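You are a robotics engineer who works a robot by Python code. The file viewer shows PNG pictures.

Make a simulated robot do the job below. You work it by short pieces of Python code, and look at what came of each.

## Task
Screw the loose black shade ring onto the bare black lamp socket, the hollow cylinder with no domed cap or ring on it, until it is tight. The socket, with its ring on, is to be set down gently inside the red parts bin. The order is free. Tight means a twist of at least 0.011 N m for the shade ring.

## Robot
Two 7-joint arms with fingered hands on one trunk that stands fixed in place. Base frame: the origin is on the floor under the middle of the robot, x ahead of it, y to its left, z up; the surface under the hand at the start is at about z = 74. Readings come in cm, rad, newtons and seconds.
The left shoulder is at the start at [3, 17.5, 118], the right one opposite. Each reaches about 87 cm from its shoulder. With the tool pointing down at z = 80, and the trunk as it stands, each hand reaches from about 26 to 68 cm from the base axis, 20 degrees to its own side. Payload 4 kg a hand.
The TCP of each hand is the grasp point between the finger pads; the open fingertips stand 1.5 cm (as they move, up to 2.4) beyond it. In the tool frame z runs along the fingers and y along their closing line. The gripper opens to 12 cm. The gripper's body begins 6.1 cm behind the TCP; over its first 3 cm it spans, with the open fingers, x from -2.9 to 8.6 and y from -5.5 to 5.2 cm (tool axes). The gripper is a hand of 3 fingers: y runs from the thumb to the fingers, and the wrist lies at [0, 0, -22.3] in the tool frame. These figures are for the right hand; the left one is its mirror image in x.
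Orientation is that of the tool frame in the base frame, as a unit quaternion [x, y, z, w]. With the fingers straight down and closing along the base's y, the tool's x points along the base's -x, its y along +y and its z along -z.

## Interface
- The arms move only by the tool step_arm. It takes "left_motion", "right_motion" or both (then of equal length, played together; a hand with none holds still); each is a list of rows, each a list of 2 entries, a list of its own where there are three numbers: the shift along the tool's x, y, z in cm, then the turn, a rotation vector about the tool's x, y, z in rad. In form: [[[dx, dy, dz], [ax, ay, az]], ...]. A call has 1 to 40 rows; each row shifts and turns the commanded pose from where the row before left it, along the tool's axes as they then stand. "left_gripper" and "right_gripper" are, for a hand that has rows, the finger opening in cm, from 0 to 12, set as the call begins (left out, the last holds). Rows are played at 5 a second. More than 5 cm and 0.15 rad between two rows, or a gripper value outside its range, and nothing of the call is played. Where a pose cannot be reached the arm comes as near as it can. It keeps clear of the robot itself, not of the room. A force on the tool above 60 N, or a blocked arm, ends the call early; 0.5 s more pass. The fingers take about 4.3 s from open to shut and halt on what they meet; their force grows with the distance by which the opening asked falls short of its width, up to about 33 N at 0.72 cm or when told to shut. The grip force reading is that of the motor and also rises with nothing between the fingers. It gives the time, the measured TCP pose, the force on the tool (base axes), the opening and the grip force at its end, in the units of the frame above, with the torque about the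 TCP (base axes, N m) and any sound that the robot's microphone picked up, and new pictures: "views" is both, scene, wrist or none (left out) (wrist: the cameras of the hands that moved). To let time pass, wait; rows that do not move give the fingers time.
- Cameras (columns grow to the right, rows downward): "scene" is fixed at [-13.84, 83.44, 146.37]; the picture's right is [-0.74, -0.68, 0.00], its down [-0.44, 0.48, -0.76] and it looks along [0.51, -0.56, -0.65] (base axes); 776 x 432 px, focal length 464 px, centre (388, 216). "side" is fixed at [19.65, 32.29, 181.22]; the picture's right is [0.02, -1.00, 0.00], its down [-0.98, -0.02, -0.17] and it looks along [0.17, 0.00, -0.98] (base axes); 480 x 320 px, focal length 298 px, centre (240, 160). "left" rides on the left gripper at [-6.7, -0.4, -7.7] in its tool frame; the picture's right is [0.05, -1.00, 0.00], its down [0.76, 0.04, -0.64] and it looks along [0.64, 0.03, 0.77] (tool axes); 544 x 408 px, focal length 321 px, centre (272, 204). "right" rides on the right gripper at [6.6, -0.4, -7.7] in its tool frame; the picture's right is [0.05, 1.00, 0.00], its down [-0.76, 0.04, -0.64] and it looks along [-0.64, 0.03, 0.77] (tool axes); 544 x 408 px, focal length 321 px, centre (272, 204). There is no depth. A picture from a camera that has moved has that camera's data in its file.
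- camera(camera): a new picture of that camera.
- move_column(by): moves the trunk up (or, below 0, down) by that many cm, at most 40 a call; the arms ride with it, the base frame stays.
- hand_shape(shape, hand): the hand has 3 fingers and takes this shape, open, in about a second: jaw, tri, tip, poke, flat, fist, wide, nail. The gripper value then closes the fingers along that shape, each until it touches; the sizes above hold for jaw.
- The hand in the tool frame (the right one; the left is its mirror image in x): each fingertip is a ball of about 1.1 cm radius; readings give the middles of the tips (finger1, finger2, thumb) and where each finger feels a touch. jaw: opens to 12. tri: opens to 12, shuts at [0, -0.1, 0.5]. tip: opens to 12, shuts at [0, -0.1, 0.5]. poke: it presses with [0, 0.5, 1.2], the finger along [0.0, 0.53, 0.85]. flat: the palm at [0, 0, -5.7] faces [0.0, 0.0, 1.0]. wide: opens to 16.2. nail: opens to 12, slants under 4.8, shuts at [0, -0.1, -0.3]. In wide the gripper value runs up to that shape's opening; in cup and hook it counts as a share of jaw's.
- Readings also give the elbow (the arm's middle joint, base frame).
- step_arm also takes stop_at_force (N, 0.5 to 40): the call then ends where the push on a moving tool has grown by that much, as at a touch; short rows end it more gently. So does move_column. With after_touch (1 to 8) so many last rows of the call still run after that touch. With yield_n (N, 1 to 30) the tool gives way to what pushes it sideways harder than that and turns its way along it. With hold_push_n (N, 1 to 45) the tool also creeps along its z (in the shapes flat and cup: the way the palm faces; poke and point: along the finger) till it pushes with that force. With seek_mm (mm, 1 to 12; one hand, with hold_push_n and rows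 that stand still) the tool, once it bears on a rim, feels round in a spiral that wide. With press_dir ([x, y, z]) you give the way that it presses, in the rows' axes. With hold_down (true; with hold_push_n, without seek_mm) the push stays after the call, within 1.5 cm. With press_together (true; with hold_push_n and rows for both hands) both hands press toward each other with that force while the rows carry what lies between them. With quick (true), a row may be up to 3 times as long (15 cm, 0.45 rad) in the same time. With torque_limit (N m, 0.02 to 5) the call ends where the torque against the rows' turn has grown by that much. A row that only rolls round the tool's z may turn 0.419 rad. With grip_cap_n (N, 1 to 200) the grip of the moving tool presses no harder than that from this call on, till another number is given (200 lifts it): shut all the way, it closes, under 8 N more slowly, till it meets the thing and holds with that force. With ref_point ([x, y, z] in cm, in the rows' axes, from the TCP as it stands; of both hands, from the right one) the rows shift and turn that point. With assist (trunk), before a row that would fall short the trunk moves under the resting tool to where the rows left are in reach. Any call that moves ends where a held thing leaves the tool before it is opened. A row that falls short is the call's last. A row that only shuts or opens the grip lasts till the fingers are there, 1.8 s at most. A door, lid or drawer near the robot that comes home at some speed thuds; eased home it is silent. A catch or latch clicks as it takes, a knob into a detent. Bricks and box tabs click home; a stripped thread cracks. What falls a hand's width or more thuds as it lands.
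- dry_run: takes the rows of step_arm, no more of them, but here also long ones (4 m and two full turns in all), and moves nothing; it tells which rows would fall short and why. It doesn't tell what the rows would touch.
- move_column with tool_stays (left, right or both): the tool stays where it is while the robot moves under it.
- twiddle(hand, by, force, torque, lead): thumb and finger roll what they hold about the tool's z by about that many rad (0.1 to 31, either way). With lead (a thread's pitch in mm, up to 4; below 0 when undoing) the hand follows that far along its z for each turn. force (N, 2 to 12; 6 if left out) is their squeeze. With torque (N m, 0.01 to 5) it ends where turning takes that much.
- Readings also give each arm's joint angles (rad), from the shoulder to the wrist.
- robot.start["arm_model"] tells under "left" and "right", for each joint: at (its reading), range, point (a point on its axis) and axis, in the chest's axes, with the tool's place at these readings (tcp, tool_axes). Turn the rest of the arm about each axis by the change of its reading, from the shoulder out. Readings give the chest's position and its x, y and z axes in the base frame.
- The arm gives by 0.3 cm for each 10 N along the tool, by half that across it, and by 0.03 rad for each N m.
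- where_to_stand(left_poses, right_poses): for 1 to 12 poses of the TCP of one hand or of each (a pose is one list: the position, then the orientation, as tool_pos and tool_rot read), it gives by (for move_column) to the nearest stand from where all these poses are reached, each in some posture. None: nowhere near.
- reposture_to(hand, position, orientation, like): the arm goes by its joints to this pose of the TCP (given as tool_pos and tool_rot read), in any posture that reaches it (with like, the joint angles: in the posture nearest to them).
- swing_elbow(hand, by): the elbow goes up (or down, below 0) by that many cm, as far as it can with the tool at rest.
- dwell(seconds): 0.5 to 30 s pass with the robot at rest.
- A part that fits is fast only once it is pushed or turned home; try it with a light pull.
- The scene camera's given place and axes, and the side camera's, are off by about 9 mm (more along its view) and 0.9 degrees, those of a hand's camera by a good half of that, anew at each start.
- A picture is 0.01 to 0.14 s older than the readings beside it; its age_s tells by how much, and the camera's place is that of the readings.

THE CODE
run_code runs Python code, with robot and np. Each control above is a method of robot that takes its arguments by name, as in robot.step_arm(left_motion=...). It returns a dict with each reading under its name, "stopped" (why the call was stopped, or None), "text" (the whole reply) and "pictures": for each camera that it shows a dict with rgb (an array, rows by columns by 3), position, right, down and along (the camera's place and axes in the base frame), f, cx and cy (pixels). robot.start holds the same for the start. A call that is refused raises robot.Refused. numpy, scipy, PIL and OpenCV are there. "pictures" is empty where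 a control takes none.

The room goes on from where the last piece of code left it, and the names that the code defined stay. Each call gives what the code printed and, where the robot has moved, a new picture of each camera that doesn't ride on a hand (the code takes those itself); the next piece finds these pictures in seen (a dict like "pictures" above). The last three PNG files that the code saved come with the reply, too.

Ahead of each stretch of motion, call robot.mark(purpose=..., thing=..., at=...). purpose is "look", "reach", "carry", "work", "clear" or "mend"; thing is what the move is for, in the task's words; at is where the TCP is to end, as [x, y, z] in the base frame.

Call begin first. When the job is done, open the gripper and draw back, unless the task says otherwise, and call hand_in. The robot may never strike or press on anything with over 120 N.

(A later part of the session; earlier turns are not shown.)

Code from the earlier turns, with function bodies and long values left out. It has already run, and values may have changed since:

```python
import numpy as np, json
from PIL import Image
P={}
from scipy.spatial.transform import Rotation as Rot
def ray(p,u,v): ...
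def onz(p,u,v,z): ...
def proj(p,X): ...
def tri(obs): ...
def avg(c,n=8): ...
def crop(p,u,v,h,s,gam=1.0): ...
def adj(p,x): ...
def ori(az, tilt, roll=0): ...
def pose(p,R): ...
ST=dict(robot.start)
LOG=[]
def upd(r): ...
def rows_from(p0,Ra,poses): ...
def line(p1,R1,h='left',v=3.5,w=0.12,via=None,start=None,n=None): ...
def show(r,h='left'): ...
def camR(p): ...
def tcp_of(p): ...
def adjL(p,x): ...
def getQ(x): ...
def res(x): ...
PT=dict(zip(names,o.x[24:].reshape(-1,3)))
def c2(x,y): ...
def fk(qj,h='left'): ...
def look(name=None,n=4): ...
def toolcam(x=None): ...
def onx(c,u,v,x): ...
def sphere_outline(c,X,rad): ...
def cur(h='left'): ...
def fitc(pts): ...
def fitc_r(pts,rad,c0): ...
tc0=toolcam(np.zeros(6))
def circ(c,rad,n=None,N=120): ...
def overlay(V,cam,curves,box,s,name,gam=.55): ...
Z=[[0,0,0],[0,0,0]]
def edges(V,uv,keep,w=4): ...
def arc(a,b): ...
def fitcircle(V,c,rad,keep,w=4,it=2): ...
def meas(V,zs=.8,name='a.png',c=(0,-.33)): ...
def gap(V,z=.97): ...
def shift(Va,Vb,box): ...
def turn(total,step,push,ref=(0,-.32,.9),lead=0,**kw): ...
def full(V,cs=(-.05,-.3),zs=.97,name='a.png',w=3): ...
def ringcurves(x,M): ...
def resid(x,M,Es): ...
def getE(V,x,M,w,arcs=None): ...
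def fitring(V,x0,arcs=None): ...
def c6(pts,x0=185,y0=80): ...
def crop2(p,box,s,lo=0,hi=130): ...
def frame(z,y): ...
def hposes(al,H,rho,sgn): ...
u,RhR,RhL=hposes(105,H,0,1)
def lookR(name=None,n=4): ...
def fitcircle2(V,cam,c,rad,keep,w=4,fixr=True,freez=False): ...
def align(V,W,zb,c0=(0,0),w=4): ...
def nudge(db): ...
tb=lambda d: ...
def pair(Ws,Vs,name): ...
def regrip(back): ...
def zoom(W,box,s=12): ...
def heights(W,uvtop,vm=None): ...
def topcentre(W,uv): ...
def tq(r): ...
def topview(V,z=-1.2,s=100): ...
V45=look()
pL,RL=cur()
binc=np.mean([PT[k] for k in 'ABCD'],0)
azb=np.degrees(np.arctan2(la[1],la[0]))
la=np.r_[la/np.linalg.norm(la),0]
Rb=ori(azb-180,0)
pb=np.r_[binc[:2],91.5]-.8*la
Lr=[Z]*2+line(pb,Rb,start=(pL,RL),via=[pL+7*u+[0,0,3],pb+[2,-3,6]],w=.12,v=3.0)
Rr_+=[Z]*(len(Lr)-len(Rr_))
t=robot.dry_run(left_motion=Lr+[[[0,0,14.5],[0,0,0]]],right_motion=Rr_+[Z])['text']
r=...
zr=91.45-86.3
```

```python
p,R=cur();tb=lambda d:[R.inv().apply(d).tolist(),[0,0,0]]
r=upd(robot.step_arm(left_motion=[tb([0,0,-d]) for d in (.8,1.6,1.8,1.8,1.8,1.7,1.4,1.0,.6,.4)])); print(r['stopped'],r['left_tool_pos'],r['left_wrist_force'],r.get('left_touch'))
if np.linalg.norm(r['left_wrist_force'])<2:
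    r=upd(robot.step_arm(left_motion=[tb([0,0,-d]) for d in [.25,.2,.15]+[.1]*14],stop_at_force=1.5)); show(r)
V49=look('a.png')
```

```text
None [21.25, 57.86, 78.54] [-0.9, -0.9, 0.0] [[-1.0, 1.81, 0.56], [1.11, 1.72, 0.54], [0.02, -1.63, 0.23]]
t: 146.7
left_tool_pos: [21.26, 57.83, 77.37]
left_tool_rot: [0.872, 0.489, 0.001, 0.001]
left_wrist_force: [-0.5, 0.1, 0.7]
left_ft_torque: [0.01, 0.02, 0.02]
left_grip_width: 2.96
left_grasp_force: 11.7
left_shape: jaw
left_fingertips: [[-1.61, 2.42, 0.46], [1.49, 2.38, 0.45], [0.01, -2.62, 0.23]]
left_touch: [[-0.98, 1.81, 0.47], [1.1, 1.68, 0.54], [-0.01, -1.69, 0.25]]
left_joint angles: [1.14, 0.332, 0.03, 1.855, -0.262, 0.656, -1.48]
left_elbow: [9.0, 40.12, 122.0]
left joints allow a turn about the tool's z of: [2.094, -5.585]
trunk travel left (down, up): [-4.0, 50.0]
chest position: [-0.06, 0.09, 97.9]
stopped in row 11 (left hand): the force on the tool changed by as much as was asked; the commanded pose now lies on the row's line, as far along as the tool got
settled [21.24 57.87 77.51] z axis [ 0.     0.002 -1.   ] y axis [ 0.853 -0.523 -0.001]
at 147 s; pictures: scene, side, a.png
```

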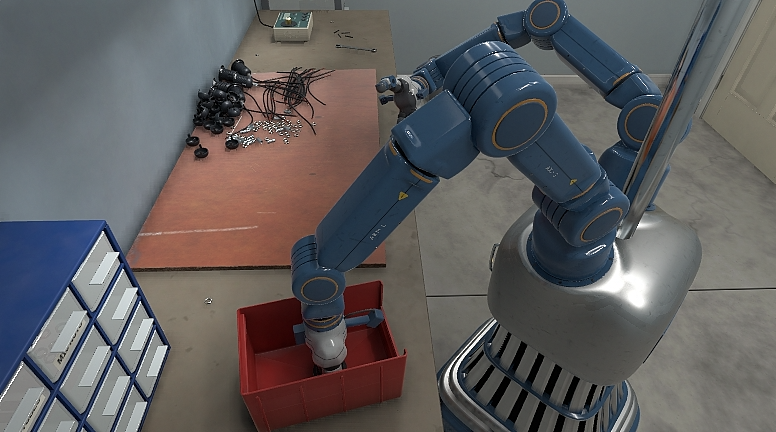

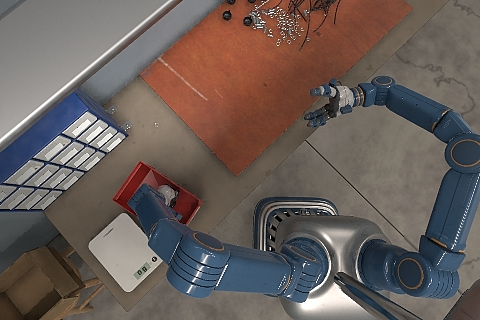

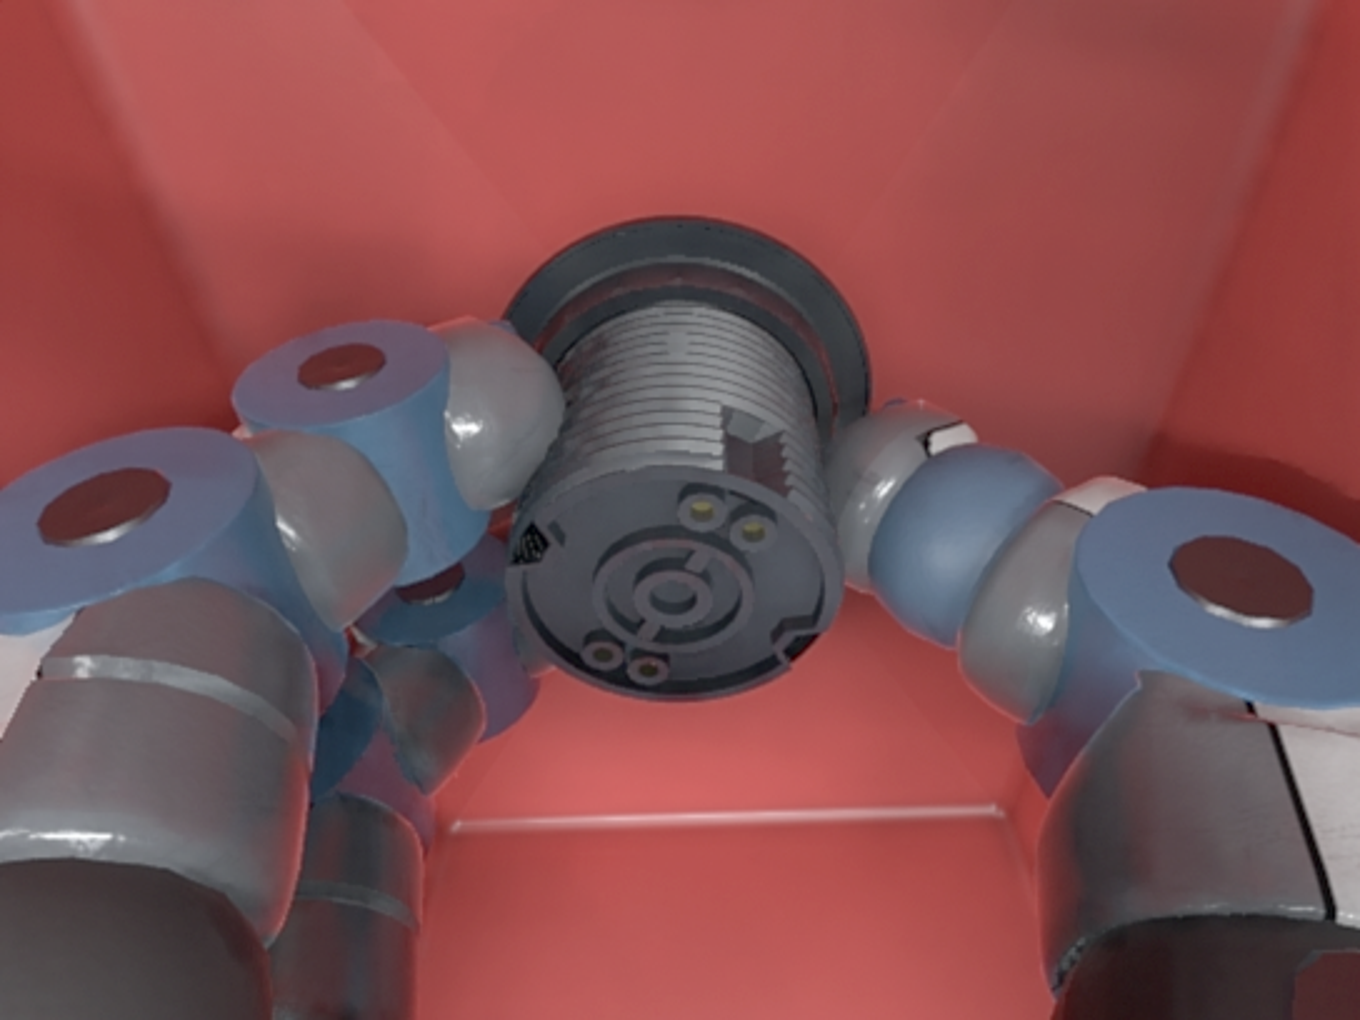

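```python
robot.mark(purpose='clear',thing='socket with its ring in the red parts bin',at=[23,54,100])
r=upd(robot.step_arm(left_motion=[Z],left_gripper=4.4)); print(r['left_grip_width'],r.get('left_touch'),r['left_wrist_force'])
if not r.get('left_touch'):
    r=upd(robot.step_arm(left_motion=[tb([0,0,d]) for d in (.4,.8,1.2,1.6,2,2,2,2)])); print(r['stopped'],r['left_tool_pos'],r.get('left_touch'))
    V50=look('a.png')
    p,R=cur()
    r=upd(robot.step_arm(left_motion=line([22,55,100],R,via=[p+[0,0,6]],n=7),left_gripper=10)); show(r)
    V51=look('b.png')
    S4=avg('scene',4)
    Image.fromarray(np.hstack([zoom(P['scene'],(220,260,430,432),3),zoom(S4,(220,260,430,432),3)])).save('c.png')
print([l for x in LOG for l in x['text'].split('\n') if any(k in l.lower() for k in ('sound','crack','thud','click','heard'))])
```

```text
4.3 None [-0.4, 0.0, -0.7]
None [21.3, 57.55, 89.44] None
settled [21.05 57.72 89.55] z axis [ 0.001  0.004 -1.   ] y axis [ 0.853 -0.522 -0.002]
t: 152.1
left_tool_pos: [21.99, 55.13, 100.06]
left_tool_rot: [0.872, 0.489, 0.001, 0.001]
left_wrist_force: [0.0, -0.3, -0.4]
left_ft_torque: [0.0, 0.01, -0.02]
left_grip_width: 9.91
left_grasp_force: 0.2
left_shape: jaw
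left_fingertips: [[-1.56, 6.01, 0.54], [1.47, 5.97, 0.5], [-0.04, -6.23, 0.29]]
left_joint angles: [1.044, -0.045, 0.08, 1.656, -0.202, 1.246, -1.477]
left_elbow: [4.15, 30.33, 128.84]
left joints allow a turn about the tool's z of: [1.396, -4.363]
trunk travel left (down, up): [-4.0, 50.0]
chest position: [-0.05, 0.1, 97.9]
settled [21.72 55.12 99.95] z axis [ 0.001  0.004 -1.   ] y axis [ 0.854 -0.521 -0.001]
[]
at 152 s; pictures: scene, side, a.png, b.png, c.png
```

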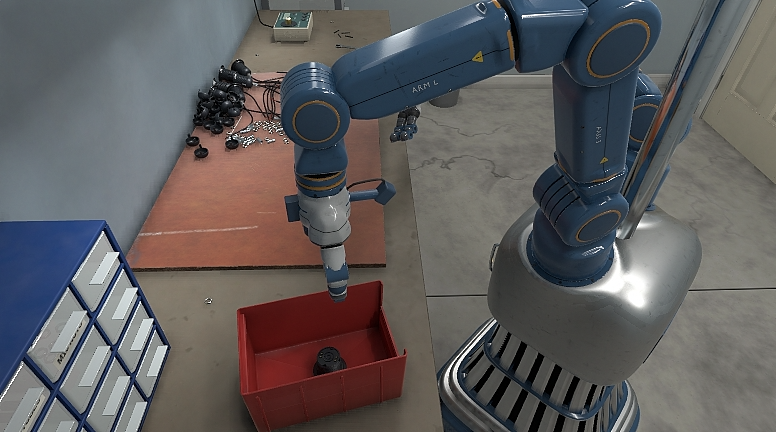

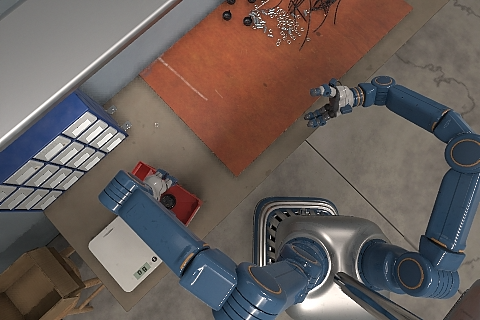

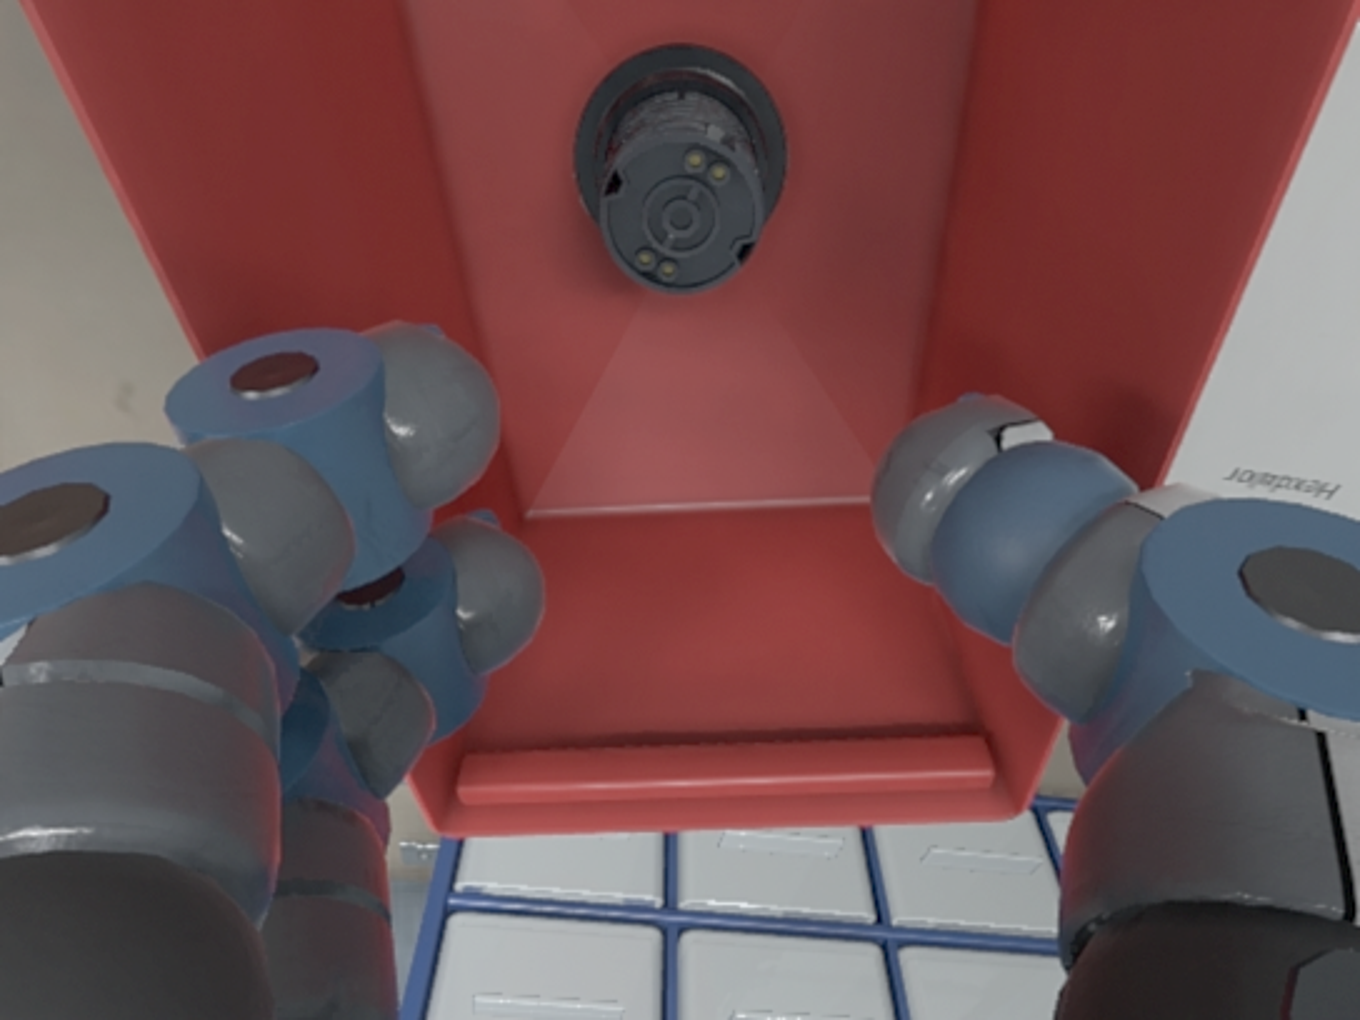

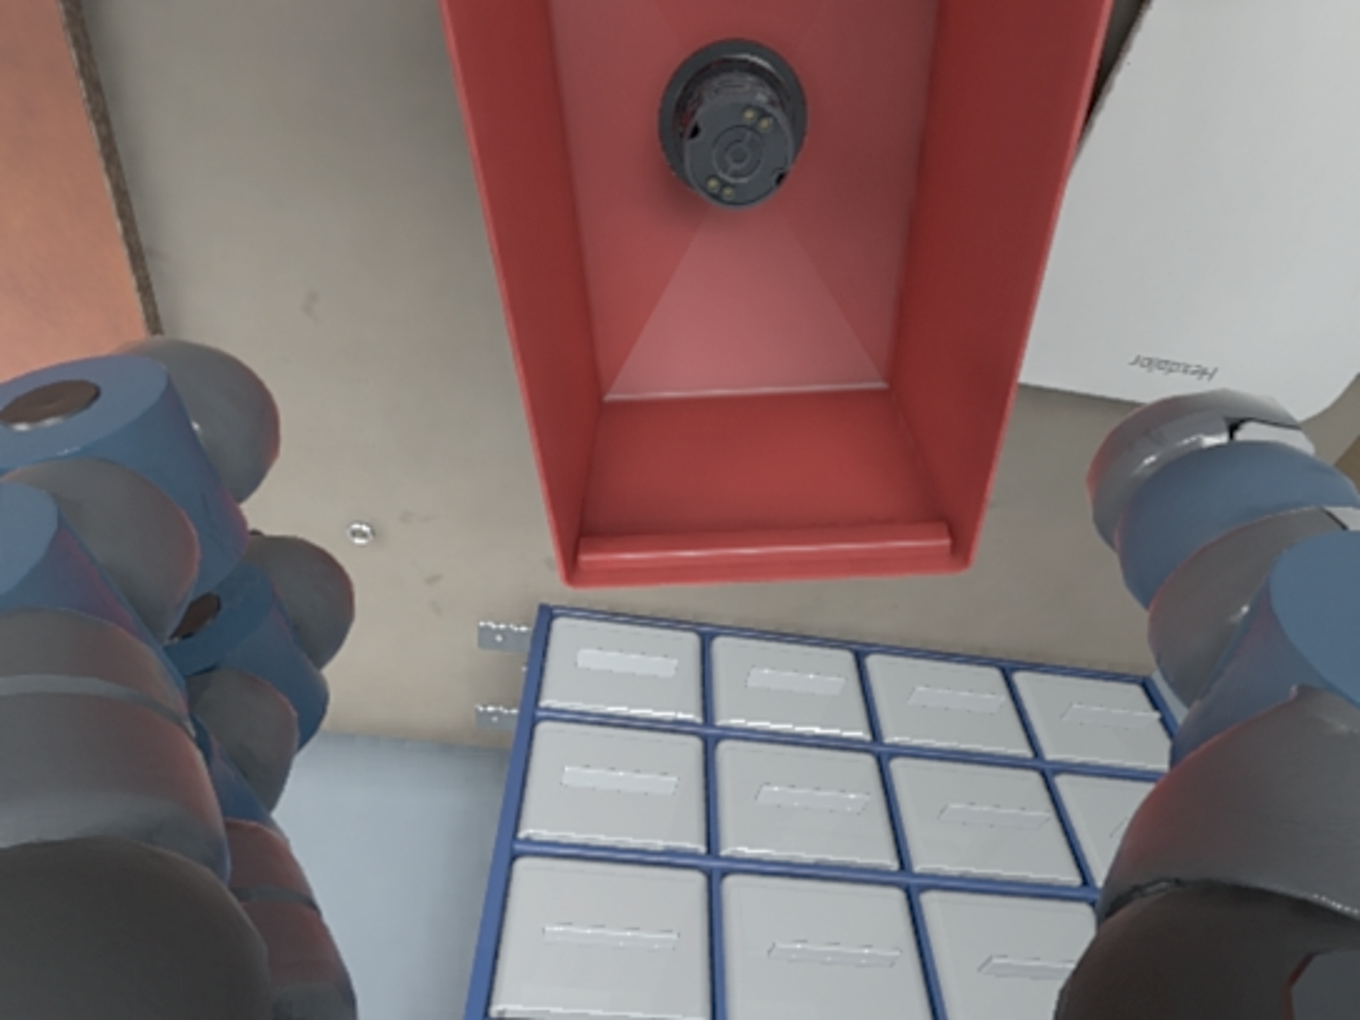

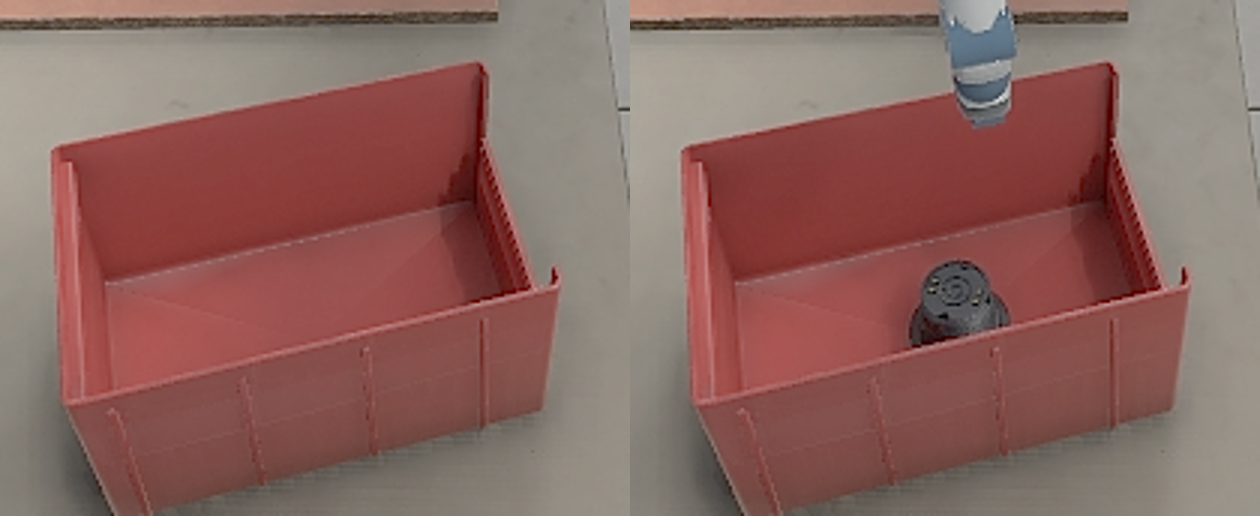

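Request:
hand_in()

```text
Handed in.
```

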